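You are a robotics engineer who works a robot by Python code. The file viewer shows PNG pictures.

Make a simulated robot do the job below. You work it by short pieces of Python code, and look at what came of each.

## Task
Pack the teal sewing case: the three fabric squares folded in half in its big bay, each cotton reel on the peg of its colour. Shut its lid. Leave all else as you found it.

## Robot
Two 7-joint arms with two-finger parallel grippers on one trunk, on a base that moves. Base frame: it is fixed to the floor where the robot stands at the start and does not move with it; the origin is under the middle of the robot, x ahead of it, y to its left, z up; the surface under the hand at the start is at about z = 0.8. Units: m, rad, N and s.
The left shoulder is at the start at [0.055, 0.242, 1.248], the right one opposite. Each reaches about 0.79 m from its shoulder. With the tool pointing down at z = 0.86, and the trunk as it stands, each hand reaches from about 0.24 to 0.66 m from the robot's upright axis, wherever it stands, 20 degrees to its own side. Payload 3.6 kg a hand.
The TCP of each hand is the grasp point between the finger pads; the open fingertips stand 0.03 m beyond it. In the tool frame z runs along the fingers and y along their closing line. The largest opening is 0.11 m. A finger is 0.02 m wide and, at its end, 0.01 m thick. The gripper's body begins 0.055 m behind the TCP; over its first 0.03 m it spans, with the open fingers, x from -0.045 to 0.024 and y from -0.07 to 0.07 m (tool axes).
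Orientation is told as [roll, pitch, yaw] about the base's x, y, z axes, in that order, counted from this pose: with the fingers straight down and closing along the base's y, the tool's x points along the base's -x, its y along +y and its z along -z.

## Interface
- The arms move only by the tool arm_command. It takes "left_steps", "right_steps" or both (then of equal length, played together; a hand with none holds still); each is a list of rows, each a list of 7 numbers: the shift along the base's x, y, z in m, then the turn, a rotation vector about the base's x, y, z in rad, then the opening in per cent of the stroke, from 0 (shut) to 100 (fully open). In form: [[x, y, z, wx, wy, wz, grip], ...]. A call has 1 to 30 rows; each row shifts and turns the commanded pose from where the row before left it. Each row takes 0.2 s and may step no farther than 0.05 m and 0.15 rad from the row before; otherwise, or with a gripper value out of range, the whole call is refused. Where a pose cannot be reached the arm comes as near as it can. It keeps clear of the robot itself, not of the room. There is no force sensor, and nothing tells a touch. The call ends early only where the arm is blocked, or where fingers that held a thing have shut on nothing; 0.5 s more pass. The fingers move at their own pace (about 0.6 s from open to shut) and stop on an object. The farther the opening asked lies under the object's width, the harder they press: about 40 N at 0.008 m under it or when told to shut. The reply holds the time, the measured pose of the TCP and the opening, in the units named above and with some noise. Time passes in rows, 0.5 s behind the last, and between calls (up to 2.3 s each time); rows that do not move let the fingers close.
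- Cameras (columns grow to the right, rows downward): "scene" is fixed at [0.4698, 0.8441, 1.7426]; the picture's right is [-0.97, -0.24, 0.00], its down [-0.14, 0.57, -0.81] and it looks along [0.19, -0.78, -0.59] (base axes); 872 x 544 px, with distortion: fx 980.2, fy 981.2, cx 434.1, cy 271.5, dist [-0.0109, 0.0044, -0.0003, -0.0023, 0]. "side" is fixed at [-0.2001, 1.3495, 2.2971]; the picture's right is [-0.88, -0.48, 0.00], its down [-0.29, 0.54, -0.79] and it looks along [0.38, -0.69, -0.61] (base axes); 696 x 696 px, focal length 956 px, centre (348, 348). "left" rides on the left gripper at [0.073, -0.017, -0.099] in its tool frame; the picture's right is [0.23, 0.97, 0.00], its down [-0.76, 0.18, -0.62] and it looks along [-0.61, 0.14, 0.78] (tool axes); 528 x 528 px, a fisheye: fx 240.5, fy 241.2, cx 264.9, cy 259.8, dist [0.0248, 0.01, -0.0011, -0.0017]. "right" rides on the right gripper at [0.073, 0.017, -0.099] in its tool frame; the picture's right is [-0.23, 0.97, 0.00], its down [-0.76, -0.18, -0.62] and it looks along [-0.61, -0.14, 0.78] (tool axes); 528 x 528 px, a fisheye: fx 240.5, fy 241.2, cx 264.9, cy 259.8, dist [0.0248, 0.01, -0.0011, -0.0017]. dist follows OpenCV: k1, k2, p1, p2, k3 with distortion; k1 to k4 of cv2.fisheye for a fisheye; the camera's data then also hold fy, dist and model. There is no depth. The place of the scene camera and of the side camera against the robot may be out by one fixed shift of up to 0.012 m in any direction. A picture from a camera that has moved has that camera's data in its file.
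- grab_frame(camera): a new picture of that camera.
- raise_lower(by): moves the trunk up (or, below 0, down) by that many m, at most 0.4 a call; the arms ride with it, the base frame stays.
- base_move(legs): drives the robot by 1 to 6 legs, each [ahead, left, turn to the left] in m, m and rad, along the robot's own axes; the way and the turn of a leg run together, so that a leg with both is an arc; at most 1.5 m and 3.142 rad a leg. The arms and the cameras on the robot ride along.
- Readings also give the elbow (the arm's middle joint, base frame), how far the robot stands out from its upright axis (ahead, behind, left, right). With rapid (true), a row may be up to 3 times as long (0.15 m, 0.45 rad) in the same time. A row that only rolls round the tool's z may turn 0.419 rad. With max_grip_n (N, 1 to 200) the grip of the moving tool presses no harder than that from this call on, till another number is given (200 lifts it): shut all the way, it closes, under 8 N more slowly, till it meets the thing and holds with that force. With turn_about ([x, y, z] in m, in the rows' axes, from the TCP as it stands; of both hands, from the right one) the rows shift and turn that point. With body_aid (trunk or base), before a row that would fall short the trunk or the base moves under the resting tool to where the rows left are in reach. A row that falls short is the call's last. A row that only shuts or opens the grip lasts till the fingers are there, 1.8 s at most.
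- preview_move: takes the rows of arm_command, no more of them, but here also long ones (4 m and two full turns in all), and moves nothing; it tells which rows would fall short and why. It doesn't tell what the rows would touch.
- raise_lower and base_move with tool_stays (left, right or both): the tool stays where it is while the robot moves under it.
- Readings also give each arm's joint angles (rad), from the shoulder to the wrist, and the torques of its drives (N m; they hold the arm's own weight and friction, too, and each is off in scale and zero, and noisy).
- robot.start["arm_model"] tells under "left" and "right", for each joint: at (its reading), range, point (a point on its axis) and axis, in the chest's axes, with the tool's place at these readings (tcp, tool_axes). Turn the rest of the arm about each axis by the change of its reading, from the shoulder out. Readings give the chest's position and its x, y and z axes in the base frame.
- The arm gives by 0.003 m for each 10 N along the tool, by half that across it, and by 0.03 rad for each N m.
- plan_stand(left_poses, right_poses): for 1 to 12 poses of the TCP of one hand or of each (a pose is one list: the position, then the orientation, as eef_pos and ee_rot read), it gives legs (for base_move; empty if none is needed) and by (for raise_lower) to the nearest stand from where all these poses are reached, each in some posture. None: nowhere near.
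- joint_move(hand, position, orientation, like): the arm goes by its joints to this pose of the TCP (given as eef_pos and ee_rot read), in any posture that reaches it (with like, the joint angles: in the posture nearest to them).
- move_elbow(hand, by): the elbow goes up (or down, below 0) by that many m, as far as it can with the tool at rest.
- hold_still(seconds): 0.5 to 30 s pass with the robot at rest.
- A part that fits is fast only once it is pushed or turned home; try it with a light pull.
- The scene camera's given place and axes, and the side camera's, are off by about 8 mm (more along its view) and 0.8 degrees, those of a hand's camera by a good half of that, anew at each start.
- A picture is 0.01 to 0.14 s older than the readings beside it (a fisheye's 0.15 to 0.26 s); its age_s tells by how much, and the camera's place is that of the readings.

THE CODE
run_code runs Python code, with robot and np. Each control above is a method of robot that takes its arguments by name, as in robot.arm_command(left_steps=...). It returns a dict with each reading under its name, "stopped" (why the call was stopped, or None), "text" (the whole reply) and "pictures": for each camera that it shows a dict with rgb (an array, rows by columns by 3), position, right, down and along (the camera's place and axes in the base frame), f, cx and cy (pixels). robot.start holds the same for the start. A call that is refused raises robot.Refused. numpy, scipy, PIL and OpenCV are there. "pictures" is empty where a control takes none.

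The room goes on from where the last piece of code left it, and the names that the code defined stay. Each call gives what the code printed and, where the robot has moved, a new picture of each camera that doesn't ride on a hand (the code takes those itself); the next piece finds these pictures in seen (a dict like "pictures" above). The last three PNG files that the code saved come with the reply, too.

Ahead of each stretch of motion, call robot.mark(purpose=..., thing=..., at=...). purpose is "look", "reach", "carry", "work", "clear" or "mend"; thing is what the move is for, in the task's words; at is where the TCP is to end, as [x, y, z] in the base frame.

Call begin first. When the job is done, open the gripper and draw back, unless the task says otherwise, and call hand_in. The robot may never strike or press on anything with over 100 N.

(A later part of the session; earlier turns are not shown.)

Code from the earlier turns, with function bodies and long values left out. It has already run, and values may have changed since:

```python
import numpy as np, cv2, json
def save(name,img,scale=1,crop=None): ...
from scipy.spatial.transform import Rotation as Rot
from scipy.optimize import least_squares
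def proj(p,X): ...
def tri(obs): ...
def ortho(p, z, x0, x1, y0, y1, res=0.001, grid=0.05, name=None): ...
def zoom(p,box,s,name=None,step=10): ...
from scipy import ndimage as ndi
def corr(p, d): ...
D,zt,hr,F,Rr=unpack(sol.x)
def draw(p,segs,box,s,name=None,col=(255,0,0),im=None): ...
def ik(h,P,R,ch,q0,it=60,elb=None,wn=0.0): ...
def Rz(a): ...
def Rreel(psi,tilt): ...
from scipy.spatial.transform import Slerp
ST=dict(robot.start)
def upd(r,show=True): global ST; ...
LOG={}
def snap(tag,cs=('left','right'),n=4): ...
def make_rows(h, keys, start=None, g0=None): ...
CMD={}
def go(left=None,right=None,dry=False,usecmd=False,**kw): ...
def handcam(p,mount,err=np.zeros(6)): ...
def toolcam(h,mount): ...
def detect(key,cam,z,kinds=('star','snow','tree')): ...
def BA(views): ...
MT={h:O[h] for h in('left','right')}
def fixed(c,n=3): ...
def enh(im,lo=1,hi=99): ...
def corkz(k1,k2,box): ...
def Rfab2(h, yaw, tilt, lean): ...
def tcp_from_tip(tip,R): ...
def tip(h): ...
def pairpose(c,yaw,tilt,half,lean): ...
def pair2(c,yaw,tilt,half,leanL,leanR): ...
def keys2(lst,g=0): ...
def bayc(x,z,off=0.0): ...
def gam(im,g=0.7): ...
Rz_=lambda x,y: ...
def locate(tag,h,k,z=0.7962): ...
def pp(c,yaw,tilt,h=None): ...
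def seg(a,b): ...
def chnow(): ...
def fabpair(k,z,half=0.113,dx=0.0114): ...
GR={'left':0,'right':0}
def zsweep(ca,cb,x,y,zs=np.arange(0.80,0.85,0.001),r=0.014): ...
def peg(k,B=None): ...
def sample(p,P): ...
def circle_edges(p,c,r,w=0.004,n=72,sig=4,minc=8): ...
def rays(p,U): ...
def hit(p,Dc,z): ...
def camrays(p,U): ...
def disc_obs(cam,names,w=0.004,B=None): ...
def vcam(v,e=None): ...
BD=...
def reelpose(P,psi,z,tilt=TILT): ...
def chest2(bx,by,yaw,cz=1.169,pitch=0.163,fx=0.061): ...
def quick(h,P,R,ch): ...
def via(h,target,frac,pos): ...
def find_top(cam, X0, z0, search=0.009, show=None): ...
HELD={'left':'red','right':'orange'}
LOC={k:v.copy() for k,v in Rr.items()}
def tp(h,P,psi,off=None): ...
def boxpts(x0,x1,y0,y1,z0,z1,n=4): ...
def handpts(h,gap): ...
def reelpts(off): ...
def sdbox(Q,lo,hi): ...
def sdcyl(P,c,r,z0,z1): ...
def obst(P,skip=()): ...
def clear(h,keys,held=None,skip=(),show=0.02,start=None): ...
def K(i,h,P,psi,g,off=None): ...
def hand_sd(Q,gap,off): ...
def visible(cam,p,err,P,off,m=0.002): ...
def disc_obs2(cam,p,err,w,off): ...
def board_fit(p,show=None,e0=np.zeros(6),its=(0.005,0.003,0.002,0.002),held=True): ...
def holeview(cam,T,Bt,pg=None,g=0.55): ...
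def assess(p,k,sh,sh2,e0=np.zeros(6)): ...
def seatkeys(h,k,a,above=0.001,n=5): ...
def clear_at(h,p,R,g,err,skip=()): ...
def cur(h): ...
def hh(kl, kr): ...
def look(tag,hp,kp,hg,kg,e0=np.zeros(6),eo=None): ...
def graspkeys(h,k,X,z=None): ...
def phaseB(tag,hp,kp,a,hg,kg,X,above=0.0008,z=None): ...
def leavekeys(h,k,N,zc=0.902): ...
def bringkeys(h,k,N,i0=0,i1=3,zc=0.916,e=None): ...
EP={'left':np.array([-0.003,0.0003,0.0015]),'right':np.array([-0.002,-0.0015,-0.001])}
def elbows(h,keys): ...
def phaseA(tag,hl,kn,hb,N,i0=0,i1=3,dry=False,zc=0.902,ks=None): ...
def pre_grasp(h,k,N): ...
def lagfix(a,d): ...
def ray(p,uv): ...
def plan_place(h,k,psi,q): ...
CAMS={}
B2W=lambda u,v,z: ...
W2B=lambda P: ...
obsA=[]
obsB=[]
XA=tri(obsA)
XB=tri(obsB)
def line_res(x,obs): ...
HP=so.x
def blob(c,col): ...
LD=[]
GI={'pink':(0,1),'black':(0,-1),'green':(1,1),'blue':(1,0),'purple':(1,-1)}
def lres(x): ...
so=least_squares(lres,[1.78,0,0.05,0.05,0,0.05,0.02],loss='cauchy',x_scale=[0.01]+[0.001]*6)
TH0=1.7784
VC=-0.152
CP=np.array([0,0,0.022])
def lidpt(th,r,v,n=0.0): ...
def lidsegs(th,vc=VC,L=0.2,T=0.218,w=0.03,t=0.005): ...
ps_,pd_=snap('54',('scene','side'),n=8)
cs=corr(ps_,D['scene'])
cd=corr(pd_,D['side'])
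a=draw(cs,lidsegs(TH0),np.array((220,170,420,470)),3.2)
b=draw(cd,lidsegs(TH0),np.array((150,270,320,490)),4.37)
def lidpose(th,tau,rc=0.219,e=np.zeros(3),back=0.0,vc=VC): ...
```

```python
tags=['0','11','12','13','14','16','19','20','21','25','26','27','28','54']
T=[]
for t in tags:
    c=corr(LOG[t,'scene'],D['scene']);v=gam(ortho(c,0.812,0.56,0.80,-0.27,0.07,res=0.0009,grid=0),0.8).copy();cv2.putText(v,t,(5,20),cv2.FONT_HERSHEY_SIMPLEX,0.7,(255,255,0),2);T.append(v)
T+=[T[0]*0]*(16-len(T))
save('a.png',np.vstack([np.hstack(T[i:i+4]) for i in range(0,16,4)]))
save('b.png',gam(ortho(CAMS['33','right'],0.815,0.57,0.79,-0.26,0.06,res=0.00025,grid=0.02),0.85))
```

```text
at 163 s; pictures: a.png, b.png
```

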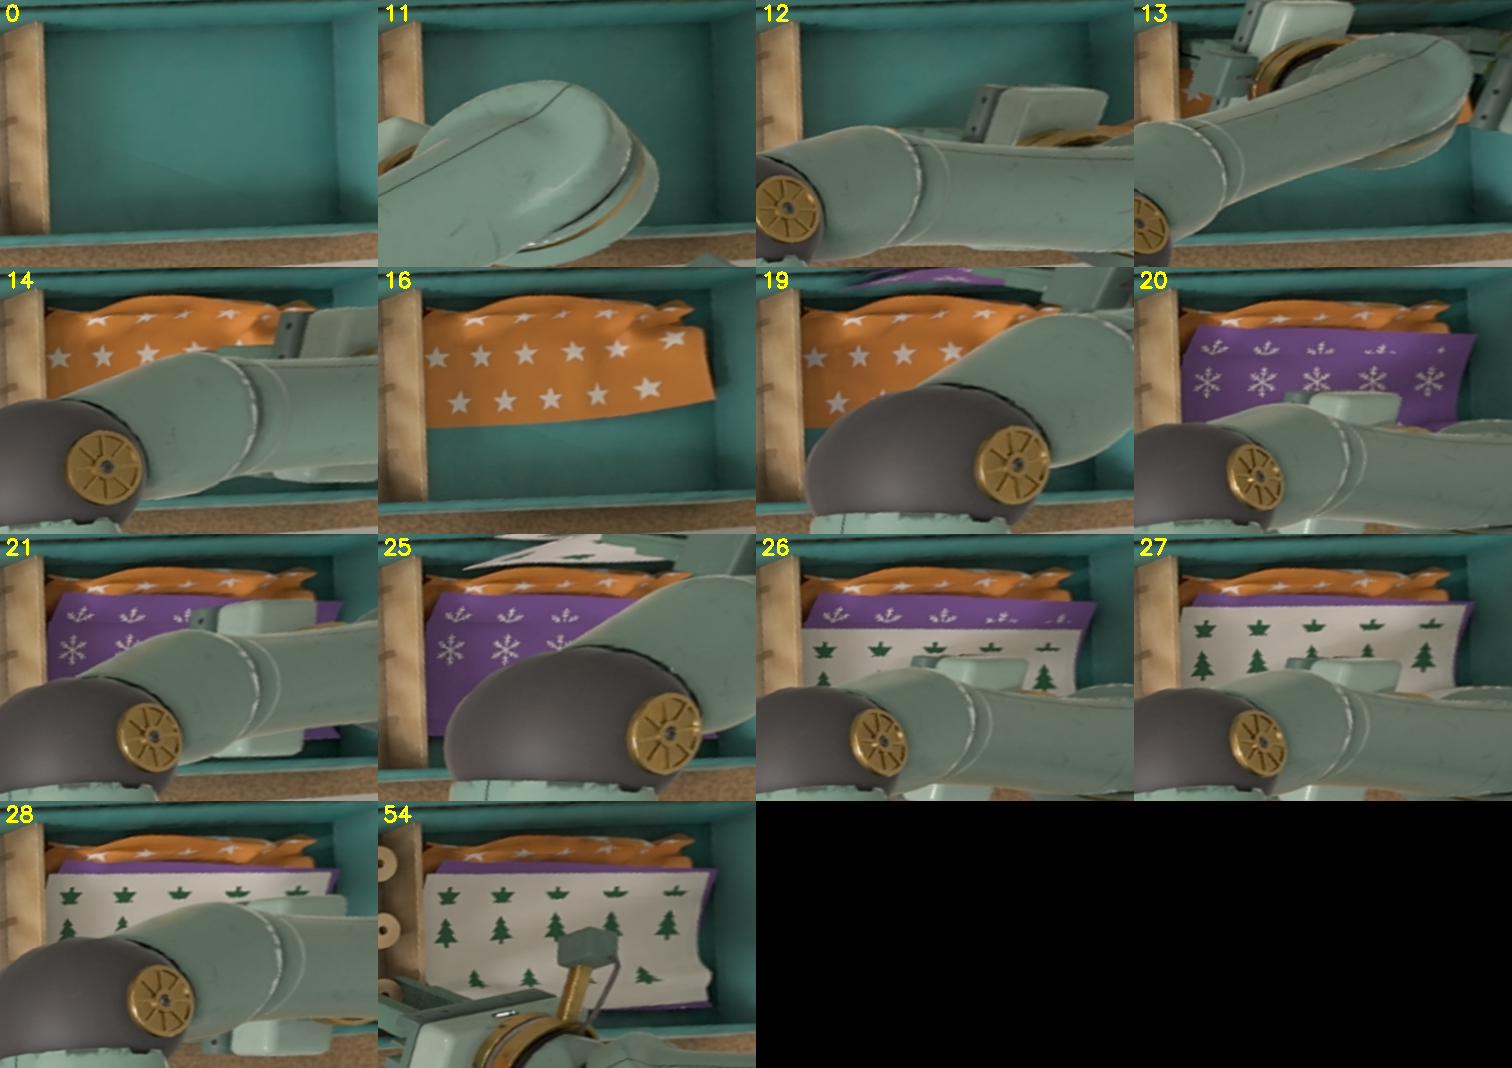

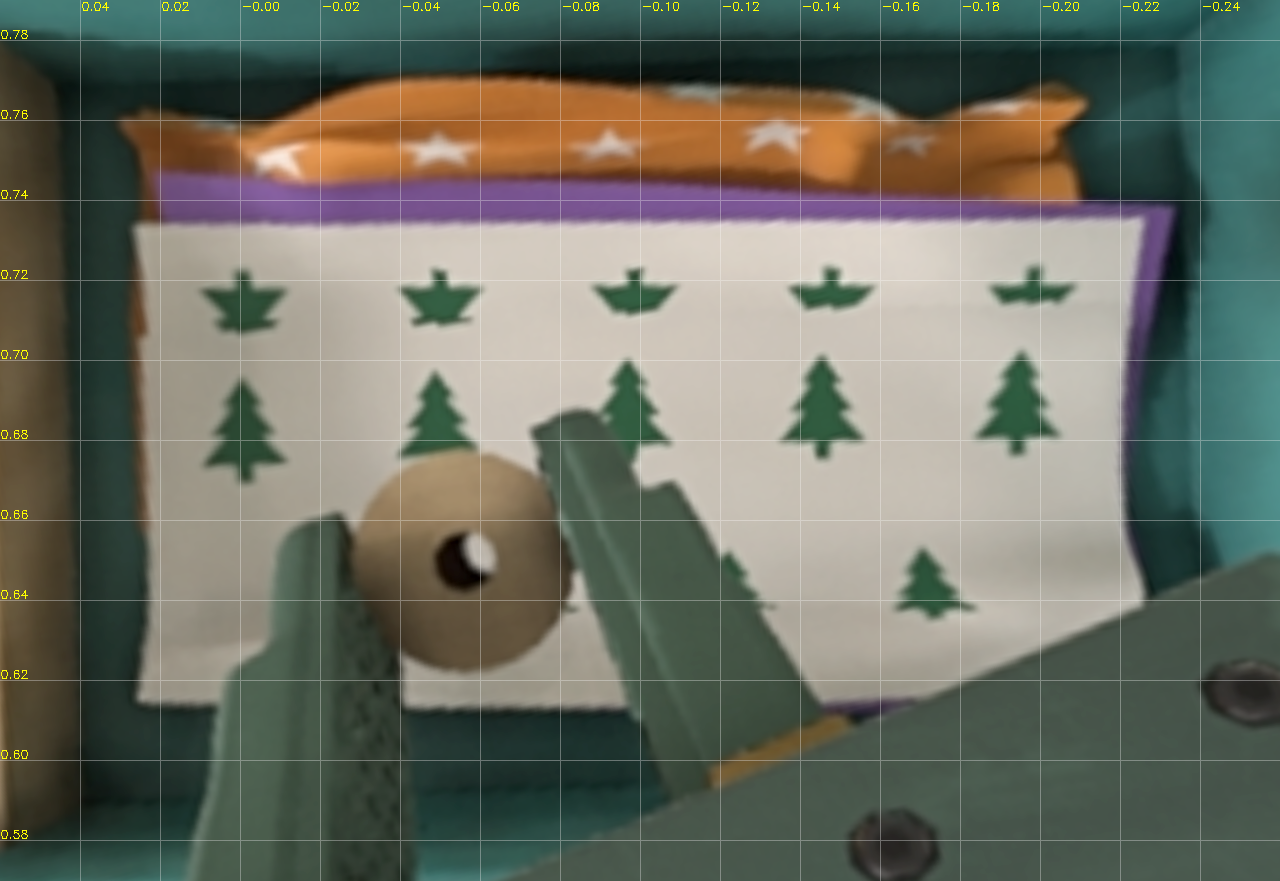

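```python
save('a.png',np.vstack([np.hstack([LOG[t,h]['rgb'] for t in('12','13','14')]) for h in('left','right')]),1.0)
c=corr(LOG['16','scene'],D['scene']);v=gam(ortho(c,0.806,0.6,0.80,-0.27,0.07,res=0.00025,grid=0.02),0.8);save('b.png',v)
save('c.png',np.hstack([zoom(corr(LOG[t,'scene'],D['scene']),(350,320,520,500),4.4) for t in('16','54')]))
for t in('12','13','14','15'):
    print(t,[(LOG[t,h]['tcp'],LOG[t,h]['gap']) for h in('left','right')])
```

```text
12 [(array([0.6413, 0.0224, 0.9276]), 0.0017), (array([ 0.6467, -0.1787,  0.9277]), 0.0019)]
13 [(array([0.7366, 0.0268, 0.8462]), 0.0017), (array([ 0.7435, -0.1746,  0.8472]), 0.0019)]
14 [(array([0.6484, 0.0297, 0.97  ]), 0.0386), (array([ 0.6556, -0.1857,  0.9693]), 0.0384)]
15 [(array([0.4274, 0.1903, 0.8692]), 0.0806), (array([ 0.4273, -0.0347,  0.8697]), 0.0804)]
at 163 s; pictures: a.png, b.png, c.png
```

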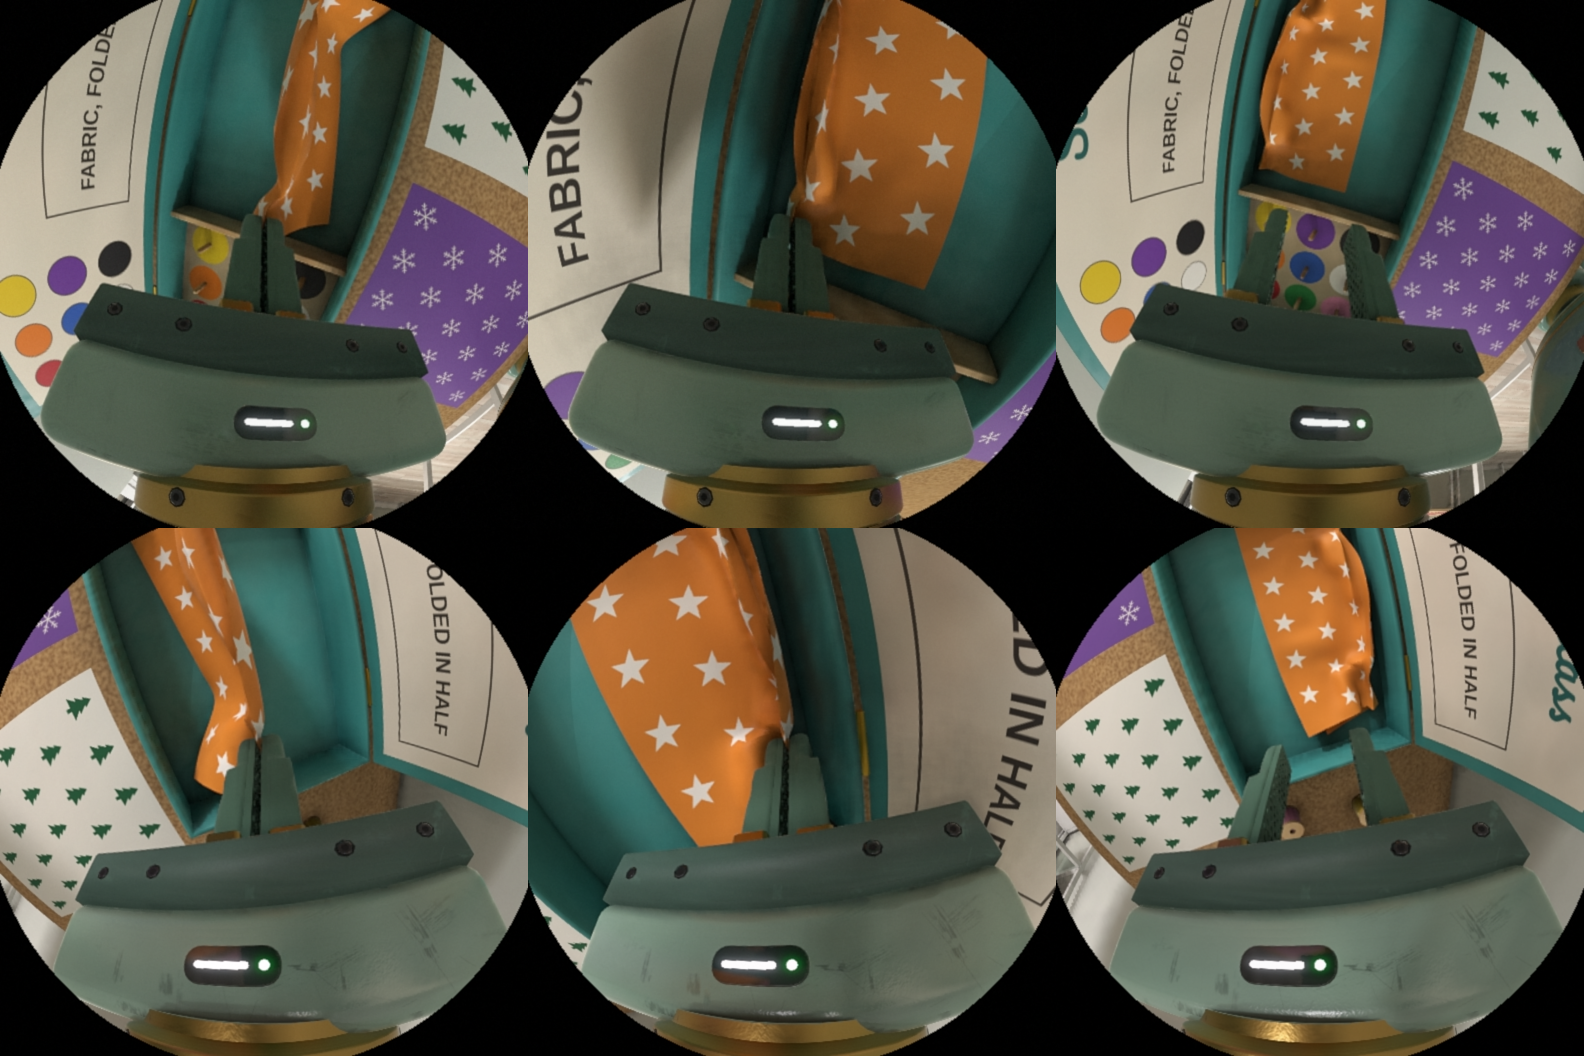

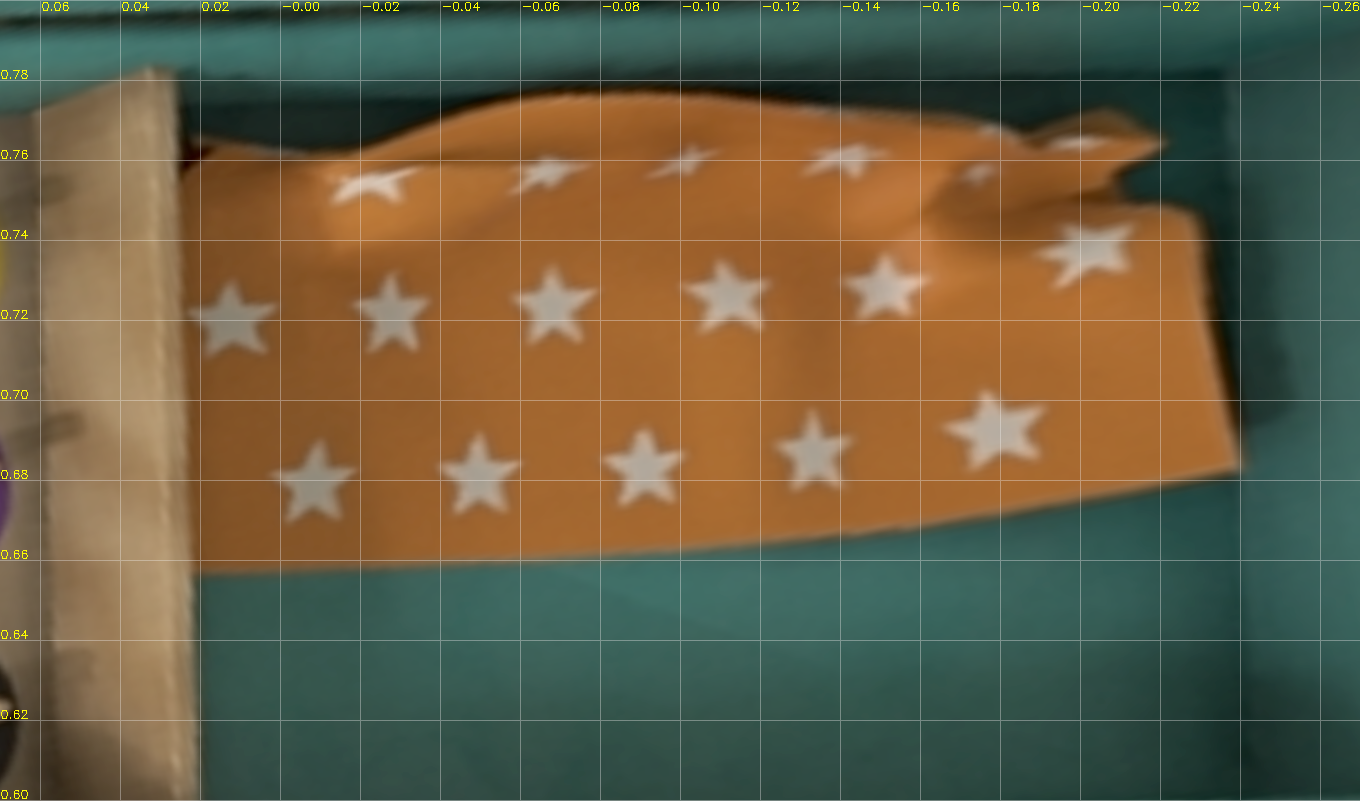

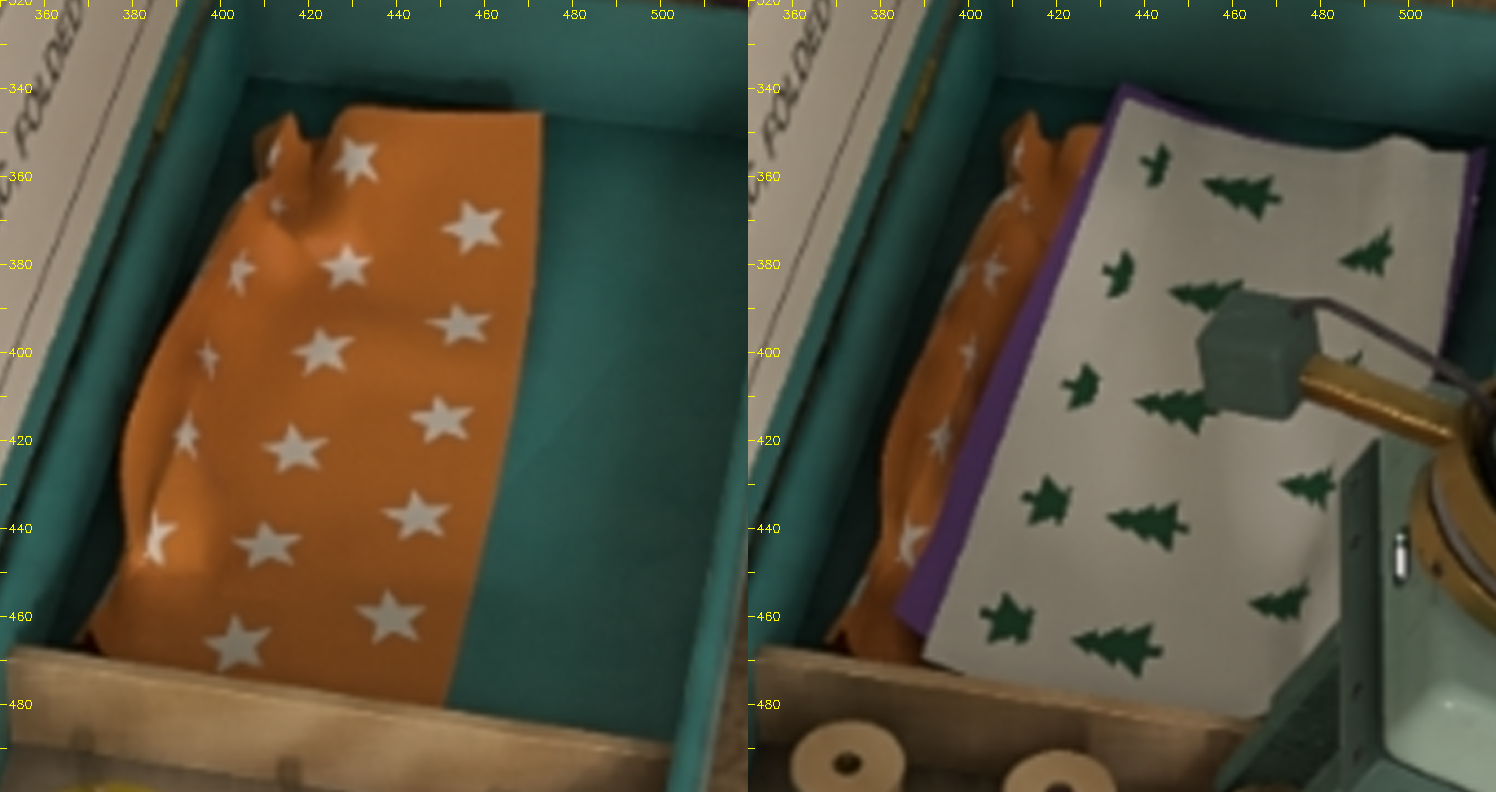

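```python
EL=np.array([-0.002,-0.001,-0.001]);T0=0.72;T1=0.35;GO=76
P,ps=cur('right');pg=lidpose(TH0,T0,e=EL,back=0.032);pg2=lidpose(TH0,T0,e=EL,back=0.035)
kr=[(2,*CMD['right'],31),K(4,'right',P+[0,0,0.034],ps,31),(6,CMD['right'][0]+[0.012,-0.012,0.095],Rreel(0.17,0.55),40),(10,np.array([0.705,0.025,1.075]),Rreel(0.09,0.65),GO),(14,*pg2,GO),(15,*pg,GO)]
clear('right',kr,False,show=0.03);elbows('right',kr)
arc=[(18,*lidpose(TH0,T0,e=EL),GO)]+[(18+3*i,*lidpose(TH0*(1-i/4),T0+(T1-T0)*i/4,e=EL),GO) for i in range(1,5)]
t=robot.preview_move(right_steps=make_rows('right',kr+arc,start=CMD['right']))['text'];print(t)
if t=='every row is in reach':
    robot.mark(purpose='reach',thing="the tab of the sewing case's lid",at=[float(v) for v in lidpose(TH0,T0,e=EL)[0]])
    r=go(None,kr,usecmd=True)
    if r is not None:
        HELD['right']=None
        pl,pr=snap('55',n=8);save('a.png',np.hstack([pl['rgb'],pr['rgb']]),1.5)
        c=handcam(pr,MT['right'],np.r_[-EL,0,0,0]);draw(dict(c,rgb=gam(c['rgb'])),lidsegs(TH0),np.array((130,130,400,330)),5.5,'b.png')
```

```text
right clearances {('finger', 'div'): (0.0048, 2), ('finger', 'front'): (0.0058, 2), ('finger', 'white'): (0.0144, 2), ('finger', 'lid'): (0.0242, 15), ('finger', 'purple'): (0.0283, 1)}
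right elbow end [ 0.4675 -0.2171  1.2388] y range -0.241 -0.201 q [ 2.01  0.53 -1.73  1.4  -2.3   1.36  0.61]
every row is in reach
{'right_steps': (15, np.float64(0.0442), np.float64(0.035))}
stopped: None | t 168.0 | base [0.0945, 0.1363, 0.054] chest [0.1551, 0.1408, 1.1702] 0.163 out [0.72, 0.31, 0.6, 0.44]
  left [0.5555, 0.4336, 0.9488] [0.002, 0.52, 2.742] gap 0.046 q [1.99, 1.23, -2.06, 2.21, -2.25, 1.03, 0.39] el [0.276, 0.6742, 1.187] tq [10.78, -1.99, 6.34, 0.69, -0.3, -0.48, 0.05]
  right [0.7938, -0.0037, 1.1081] [-0.002, 0.712, -3.105] gap 0.0832 q [2.01, 0.52, -1.73, 1.39, -2.3, 1.36, 0.6] el [0.4681, -0.217, 1.2389] tq [20.4, 0.04, 8.19, -0.1, -0.62, -0.22, -0.08]
{"right joints allow a turn about the tool's z of": [2.793, -3.84]} []
at 168 s; pictures: scene, side, a.png, b.png
```

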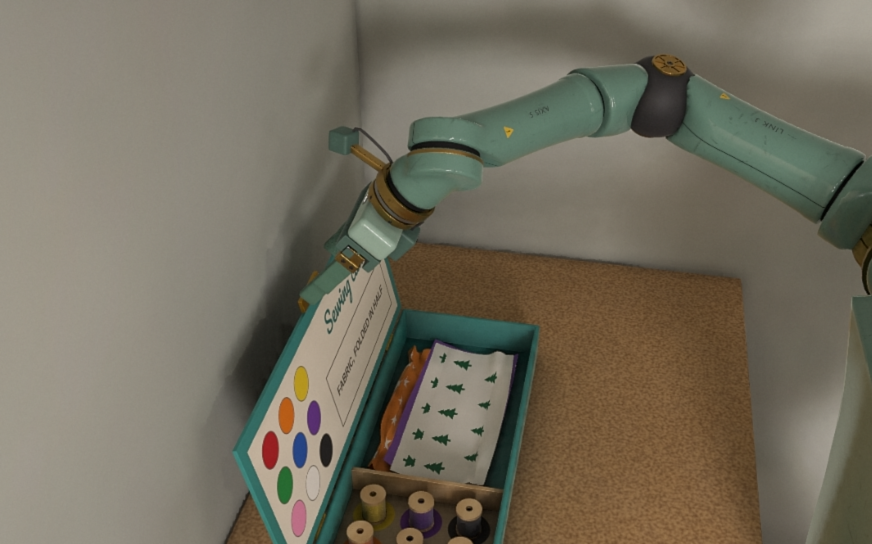

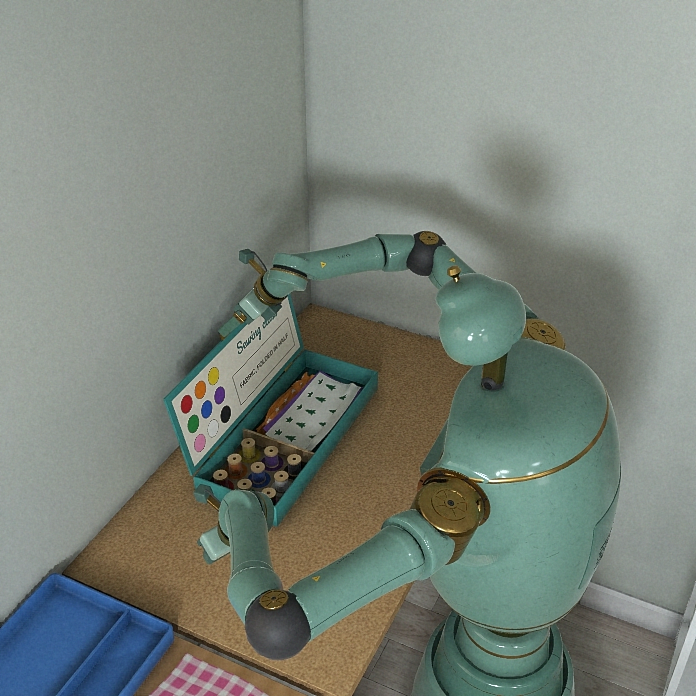

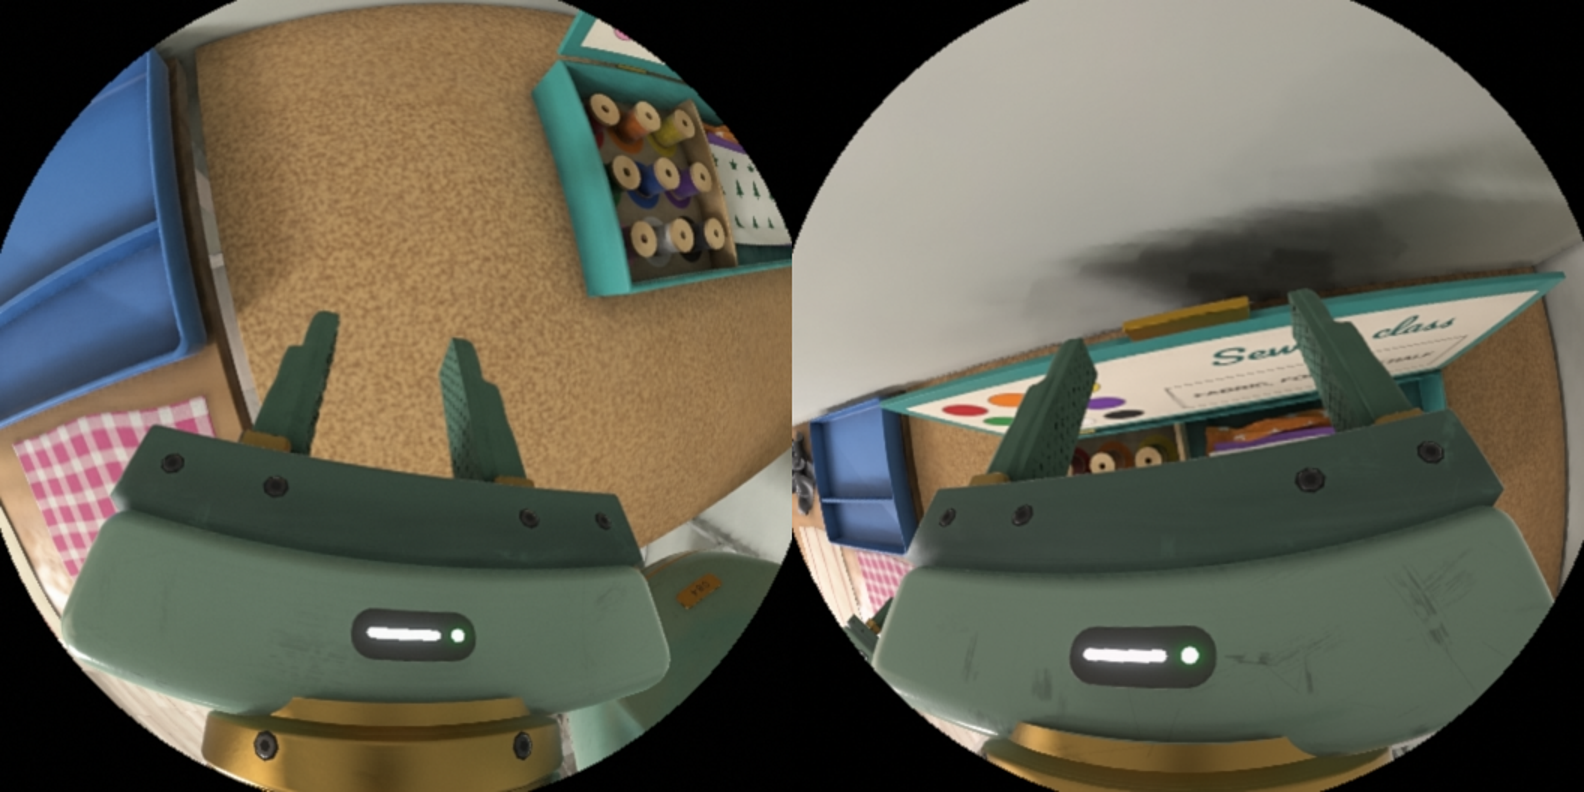

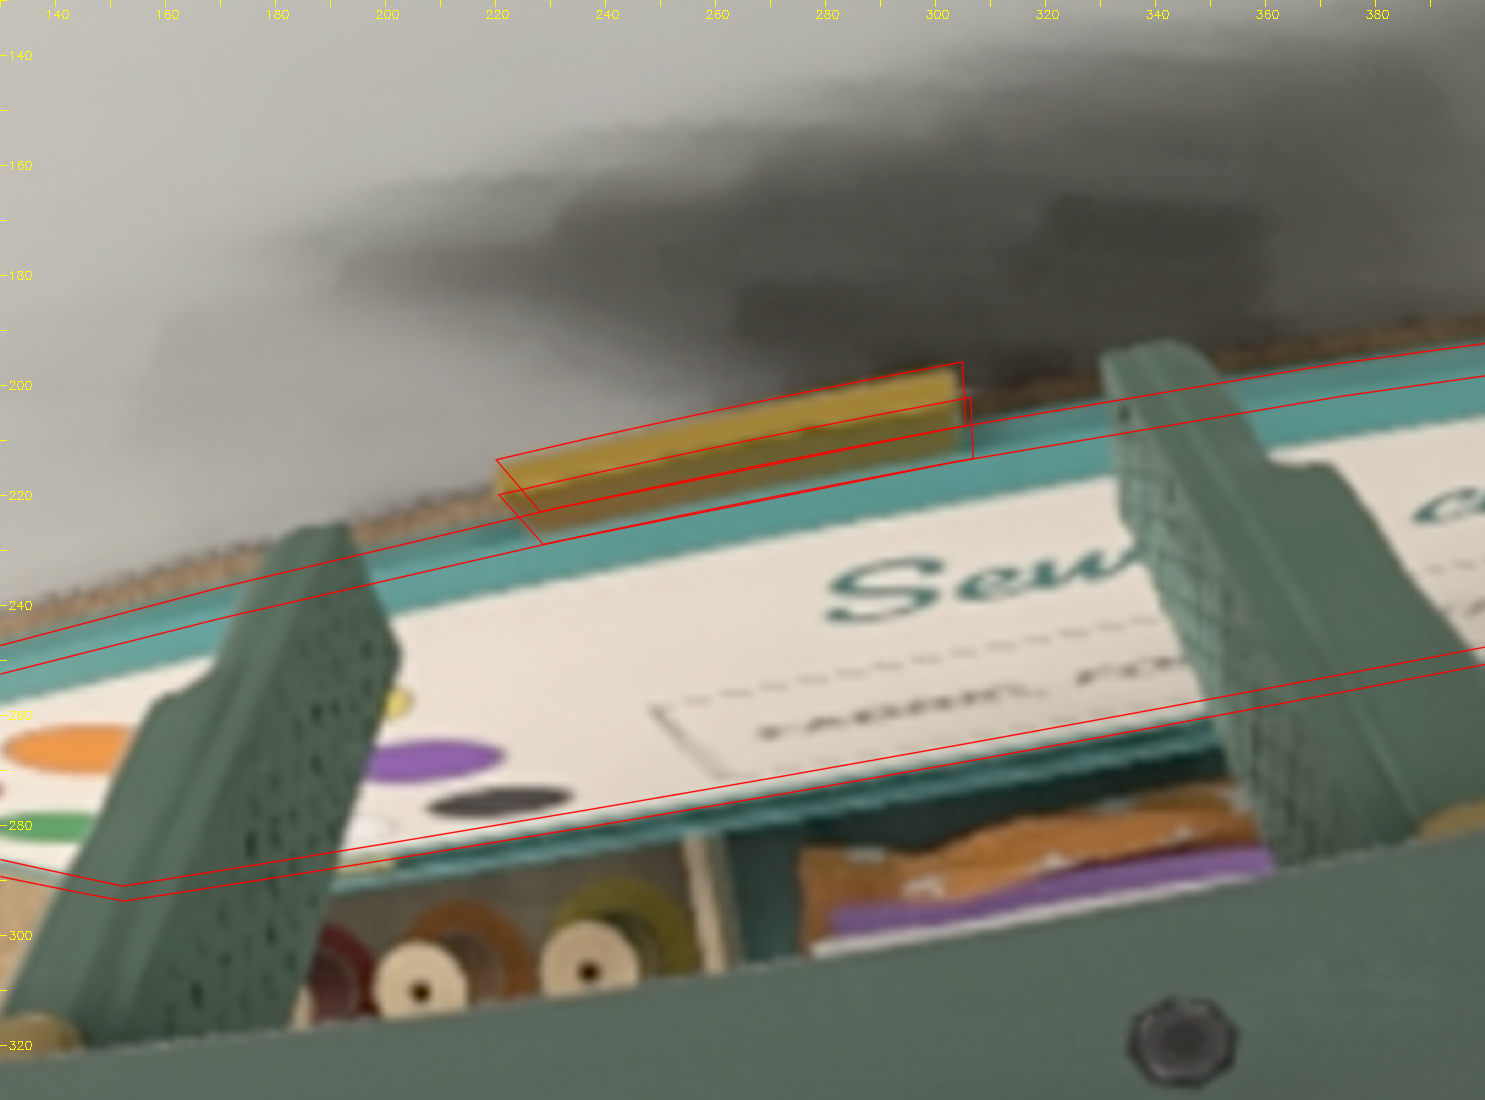

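```python
c=handcam(pr,MT['right'],np.r_[-EL,0,0,0])
save('a.png',np.hstack([zoom(dict(c,rgb=gam(c['rgb'])),(212,205,242,235),22,step=2),zoom(dict(c,rgb=gam(c['rgb'])),(285,188,315,218),22,step=2)]))
def lidc(P):
    q=W2B(P);d=np.array([q[0]-HP[0],q[2]-HP[1]]);return np.array([d@[-np.cos(TH0),np.sin(TH0)],q[1],d@[np.sin(TH0),np.cos(TH0)]])
for n,w,u,v in(('ftl',(220.5,220.3),(301.3,302.5),(220.7,334.3)),('ftr',(304.3,203.6),(316.8,270.3),(234.9,319.3)),('fbl',(228,227.3),(304.5,312.5),(223,339.5)),('fbr',(304.5,212),(320,280),(237.3,324))):
    X,e=tri([(c,w),(cs,u),(cd,v)]);print(n,X,'r,v,n',lidc(X),e)
a=draw(dict(c,rgb=gam(c['rgb'])),lidsegs(TH0),np.array((40,245,110,295)),10);b=draw(dict(c,rgb=gam(c['rgb'])),lidsegs(TH0),np.array((458,165,528,215)),10)
save('b.png',np.hstack([a,b]))
```

```text
ftl [0.8275 0.0306 1.064 ] r,v,n [ 0.2144 -0.1204  0.0022] [[-0.5, -0.7], [-0.1, -0.2], [0.3, 0.2]]
ftr [ 0.8296 -0.0289  1.0657] r,v,n [ 0.2161 -0.1799  0.0018] [[-1.4, -1.9], [0.0, 0.2], [0.7, 0.0]]
fbl [0.8246 0.0295 1.0499] r,v,n [ 0.2    -0.1214  0.0022] [[-0.3, -0.8], [0.5, -0.6], [-0.0, 0.4]]
fbr [ 0.8262 -0.0292  1.053 ] r,v,n [ 0.203  -0.1801  0.001 ] [[-0.6, -1.2], [0.5, -0.5], [0.1, 0.4]]
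at 168 s; pictures: a.png, b.png
```

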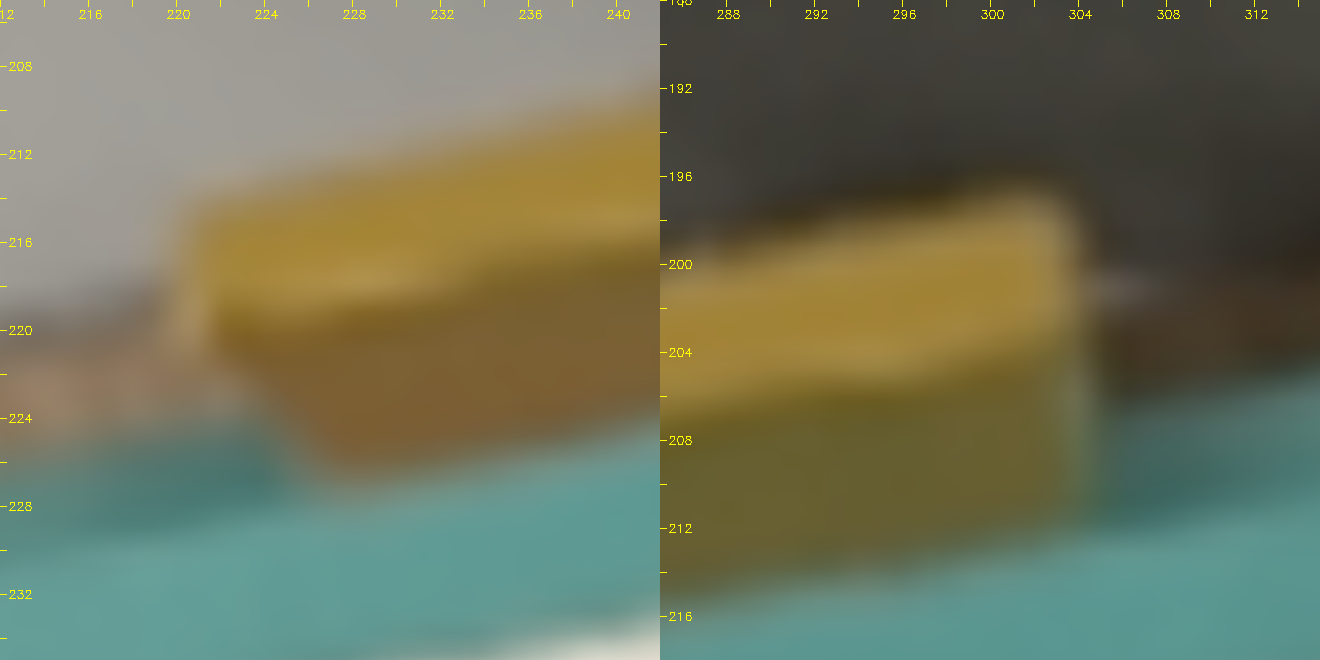

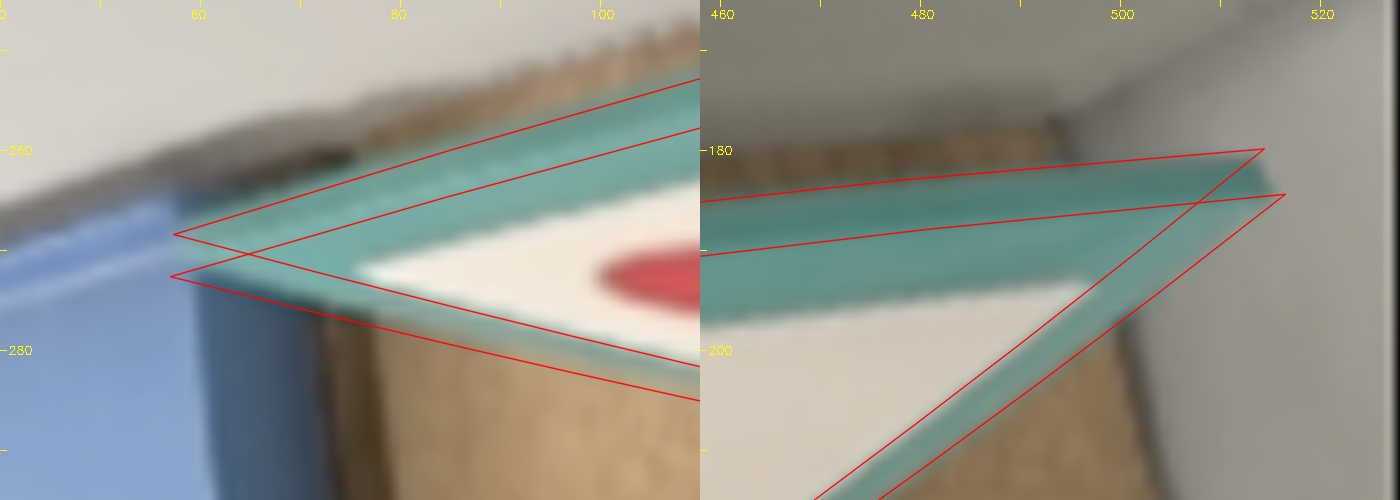

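```python
RC=0.2165;VC=-0.1512
def lp(th,rc=RC,back=0.0,e=None):
    tau=T0+(T1-T0)*(1-th/TH0);R=Rreel(BD[3],tau);return lidpt(th,rc,VC,0.003)+(EL if e is None else e)-R@(CP+[0,0,back]),R
robot.mark(purpose='reach',thing="the tab of the sewing case's lid",at=[float(v) for v in lp(TH0)[0]])
rows=make_rows('right',[(3,*lp(TH0),72),(4,*lp(TH0),64)],start=CMD['right'])+[[0,0,0,0,0,0,40]]
r=upd(robot.arm_command(right_steps=rows,max_grip_n=12));GR['right']=40;CMD['right']=lp(TH0)
pl,pr=snap('56',n=6);im=[draw(dict(handcam(pr,MT['right'],np.r_[-EL,0,0,0]),rgb=gam(pr['rgb'])),lidsegs(TH0,VC,T=0.2155),np.array((130,160,400,340)),2.9)]
if 0.055<r['right_finger_gap']<0.063:
    TH1=TH0-0.18
    robot.mark(purpose='work',thing="shut the sewing case's lid",at=[float(v) for v in lp(0)[0]])
    r=go(None,[(i+1,*lp(TH0-0.18*s),40) for i,s in enumerate((0.15,0.5,0.85,1.0))],usecmd=True)
    pl,pr,ps_,pd_=snap('57',('left','right','scene','side'),n=6)
    im.append(draw(dict(handcam(pr,MT['right'],np.r_[-EL,0,0,0]),rgb=gam(pr['rgb'])),lidsegs(TH1,VC,T=0.2155),np.array((130,160,400,340)),2.9))
    cs=corr(ps_,D['scene']);cd=corr(pd_,D['side'])
    a=draw(cs,lidsegs(TH1),np.array((220,170,560,544)),2.3);b=draw(cd,lidsegs(TH1),np.array((150,270,390,534)),3.26)
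    save('b.png',np.hstack([a[:860],b[:860]]))
save('a.png',np.hstack(im))
```

```text
stopped: None | t 170.7 | base [0.0945, 0.1363, 0.054] chest [0.155, 0.1412, 1.1699] 0.163 out [0.74, 0.31, 0.6, 0.43]
  left [0.5555, 0.4341, 0.9485] [0.003, 0.52, 2.742] gap 0.046 q [1.99, 1.23, -2.06, 2.21, -2.25, 1.03, 0.39] el [0.276, 0.6742, 1.187] tq [11.03, -2.14, 6.66, 0.47, -0.29, -0.38, 0.06]
  right [0.8138, -0.0016, 1.0815] [-0.002, 0.717, -3.105] gap 0.0598 q [1.94, 0.48, -1.73, 1.3, -2.31, 1.29, 0.6] el [0.4769, -0.204, 1.2219] tq [22.17, 1.26, 7.27, -0.78, -0.78, -0.03, -0.21]
{'right_steps': (4, np.float64(0.0135), np.float64(0.013))}
stopped: None | t 171.9 | base [0.0945, 0.1363, 0.054] chest [0.1549, 0.1412, 1.1699] 0.163 out [0.7, 0.31, 0.6, 0.45]
  left [0.5556, 0.434, 0.9485] [0.003, 0.52, 2.742] gap 0.046 q [1.99, 1.23, -2.06, 2.21, -2.25, 1.03, 0.39] el [0.276, 0.6742, 1.187] tq [11.22, -2.23, 6.4, 0.35, -0.33, -0.49, 0.07]
  right [0.7762, -0.0024, 1.087] [0.004, 0.684, -3.107] gap 0.0598 q [1.99, 0.55, -1.74, 1.48, -2.33, 1.38, 0.65] el [0.466, -0.225, 1.2331] tq [21.23, 1.48, 8.0, -1.31, -0.73, 0.0, -0.26]
{"right joints allow a turn about the tool's z of": [2.618, -3.84]} []
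at 172 s; pictures: scene, side, b.png, a.png
```

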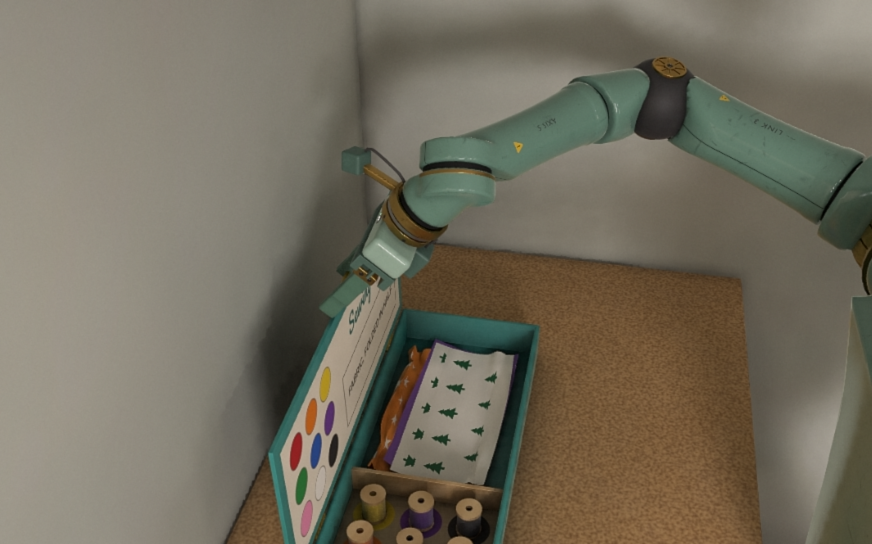

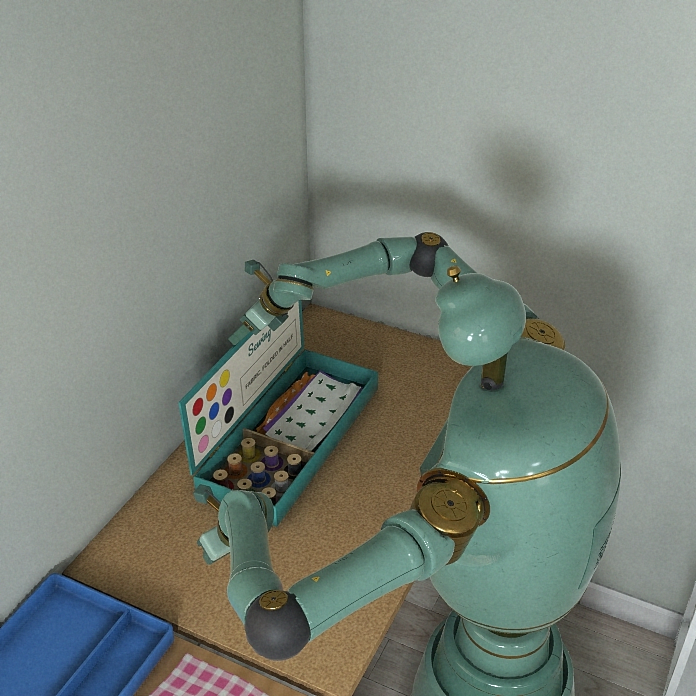

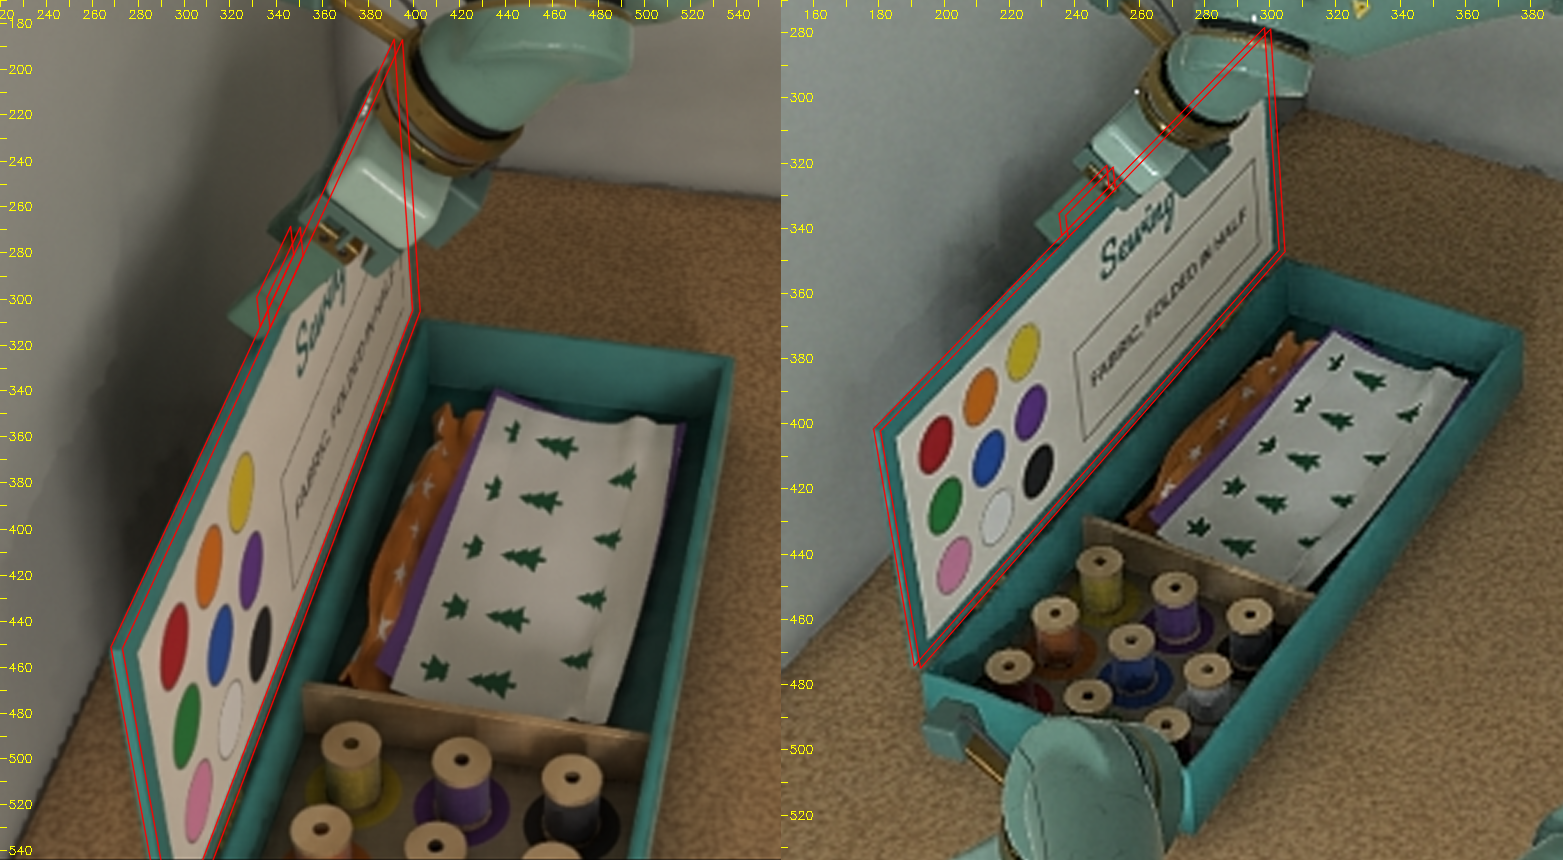

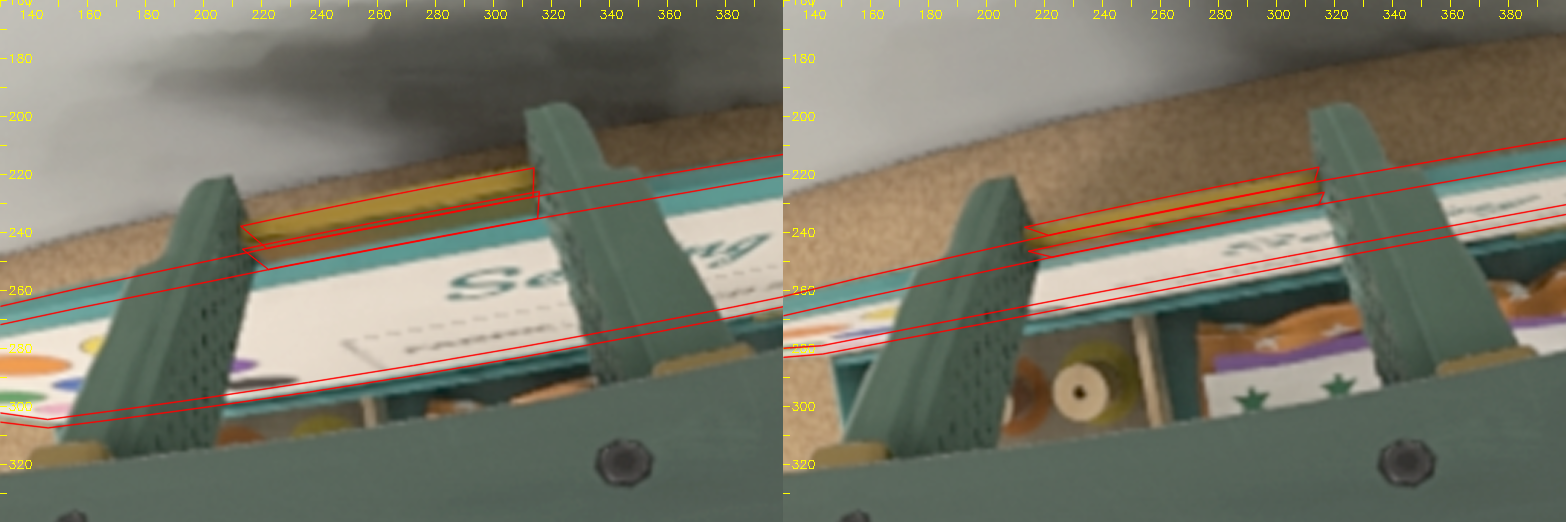

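```python
def simtab(rcf,tauf,N=120,T=0.2155,tipz=0.009):
    # pad frame (x,z) about the pivot; t = tab tip
    a,b=np.meshgrid(np.linspace(0,0.015,31),np.linspace(-0.0025,0.0025,7));a=a.ravel();b=b.ravel();out=[];t=None
    for th in np.linspace(TH0,0,N):
        ph=tauf(th)+th-np.pi/2;d=np.array([-np.sin(ph),np.cos(ph)]);e=np.array([d[1],-d[0]])
        if t is None: t=d*(rcf(th)-T)
        else:
            dp=ph-ph0;t=m+np.array([[np.cos(dp),-np.sin(dp)],[np.sin(dp),np.cos(dp)]])@(t-m);t=t+d*((rcf(th)-T)-t@d)
        P=t+a[:,None]*d+b[:,None]*e;ok=(np.abs(P[:,0])<=0.01)&(P[:,1]<=tipz)
        if ok.sum()==0: out.append((np.degrees(th),0,0,0,0,0));break
        m=P[ok].mean(0);ph0=ph
        G=np.array([[x,z] for x in np.linspace(-.01,.01,41) for z in np.linspace(-.03,tipz,79)])-t;ins=G[(G@e<0.0035)&(G@e>-0.0035-(0.06 if th<0.05 else 0)*0)]
        out.append((np.degrees(th),ok.mean()*15,1000*m[0],1000*m[1],1000*(t@e),1000*(0.015-(ins@d).max())))
    o=np.array(out);print('deg, overlap, m_x, m_z, n, edge gap');print(o[np.r_[0:len(o):12,len(o)-1]].round(1))
tf=lambda th:T0+(T1-T0)*(1-th/TH0)
simtab(lambda th:RC,tf)
simtab(lambda th:np.interp(th,[0,0.4,0.8,1.15,1.5,TH0],[0.2135,0.214,0.212,0.2105,0.2155,RC]),tf)
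```

```text
deg, overlap, m_x, m_z, n, edge gap
[[101.9  10.9  -5.1   3.9  -0.    2.6]
 [ 91.6  10.8  -5.2   3.9  -1.4   2.7]
 [ 81.3  10.4  -5.4   4.1  -2.7   3.3]
 [ 71.1   9.5  -5.5   4.3  -4.    4.6]
 [ 60.8   8.2  -5.5   4.7  -5.2   6.5]
 [ 50.5   7.2  -5.4   5.4  -6.2   7.3]
 [ 40.2   5.9  -5.    6.1  -7.1   7.8]
 [ 30.    4.7  -4.3   6.9  -7.9   8.2]
 [ 19.7   3.3  -3.2   7.5  -8.5   8.3]
 [  9.4   2.   -1.4   7.9  -9.1   8.3]
 [  0.    1.5   0.2   8.2  -9.7   6.8]]
deg, overlap, m_x, m_z, n, edge gap
[[101.9  10.9  -5.1   3.9  -0.    2.6]
 [ 91.6  11.3  -4.9   3.7  -1.4   2. ]
 [ 81.3  12.4  -4.7   3.1  -2.6   1.2]
 [ 71.1  13.9  -4.3   2.1  -3.5   0. ]
 [ 60.8  13.6  -4.2   1.9  -4.    0.9]
 [ 50.5  12.1  -4.1   2.8  -4.5   2.3]
 [ 40.2  10.6  -3.7   3.9  -5.    3.1]
 [ 30.    9.2  -3.    5.   -5.5   3.5]
 [ 19.7   8.3  -2.    5.9  -6.    3.2]
 [  9.4   8.3  -0.9   6.5  -6.6   1.3]
 [  0.    8.4   0.8   7.   -7.1   0.5]]
at 172 s; pictures: none, as the robot has not moved
```

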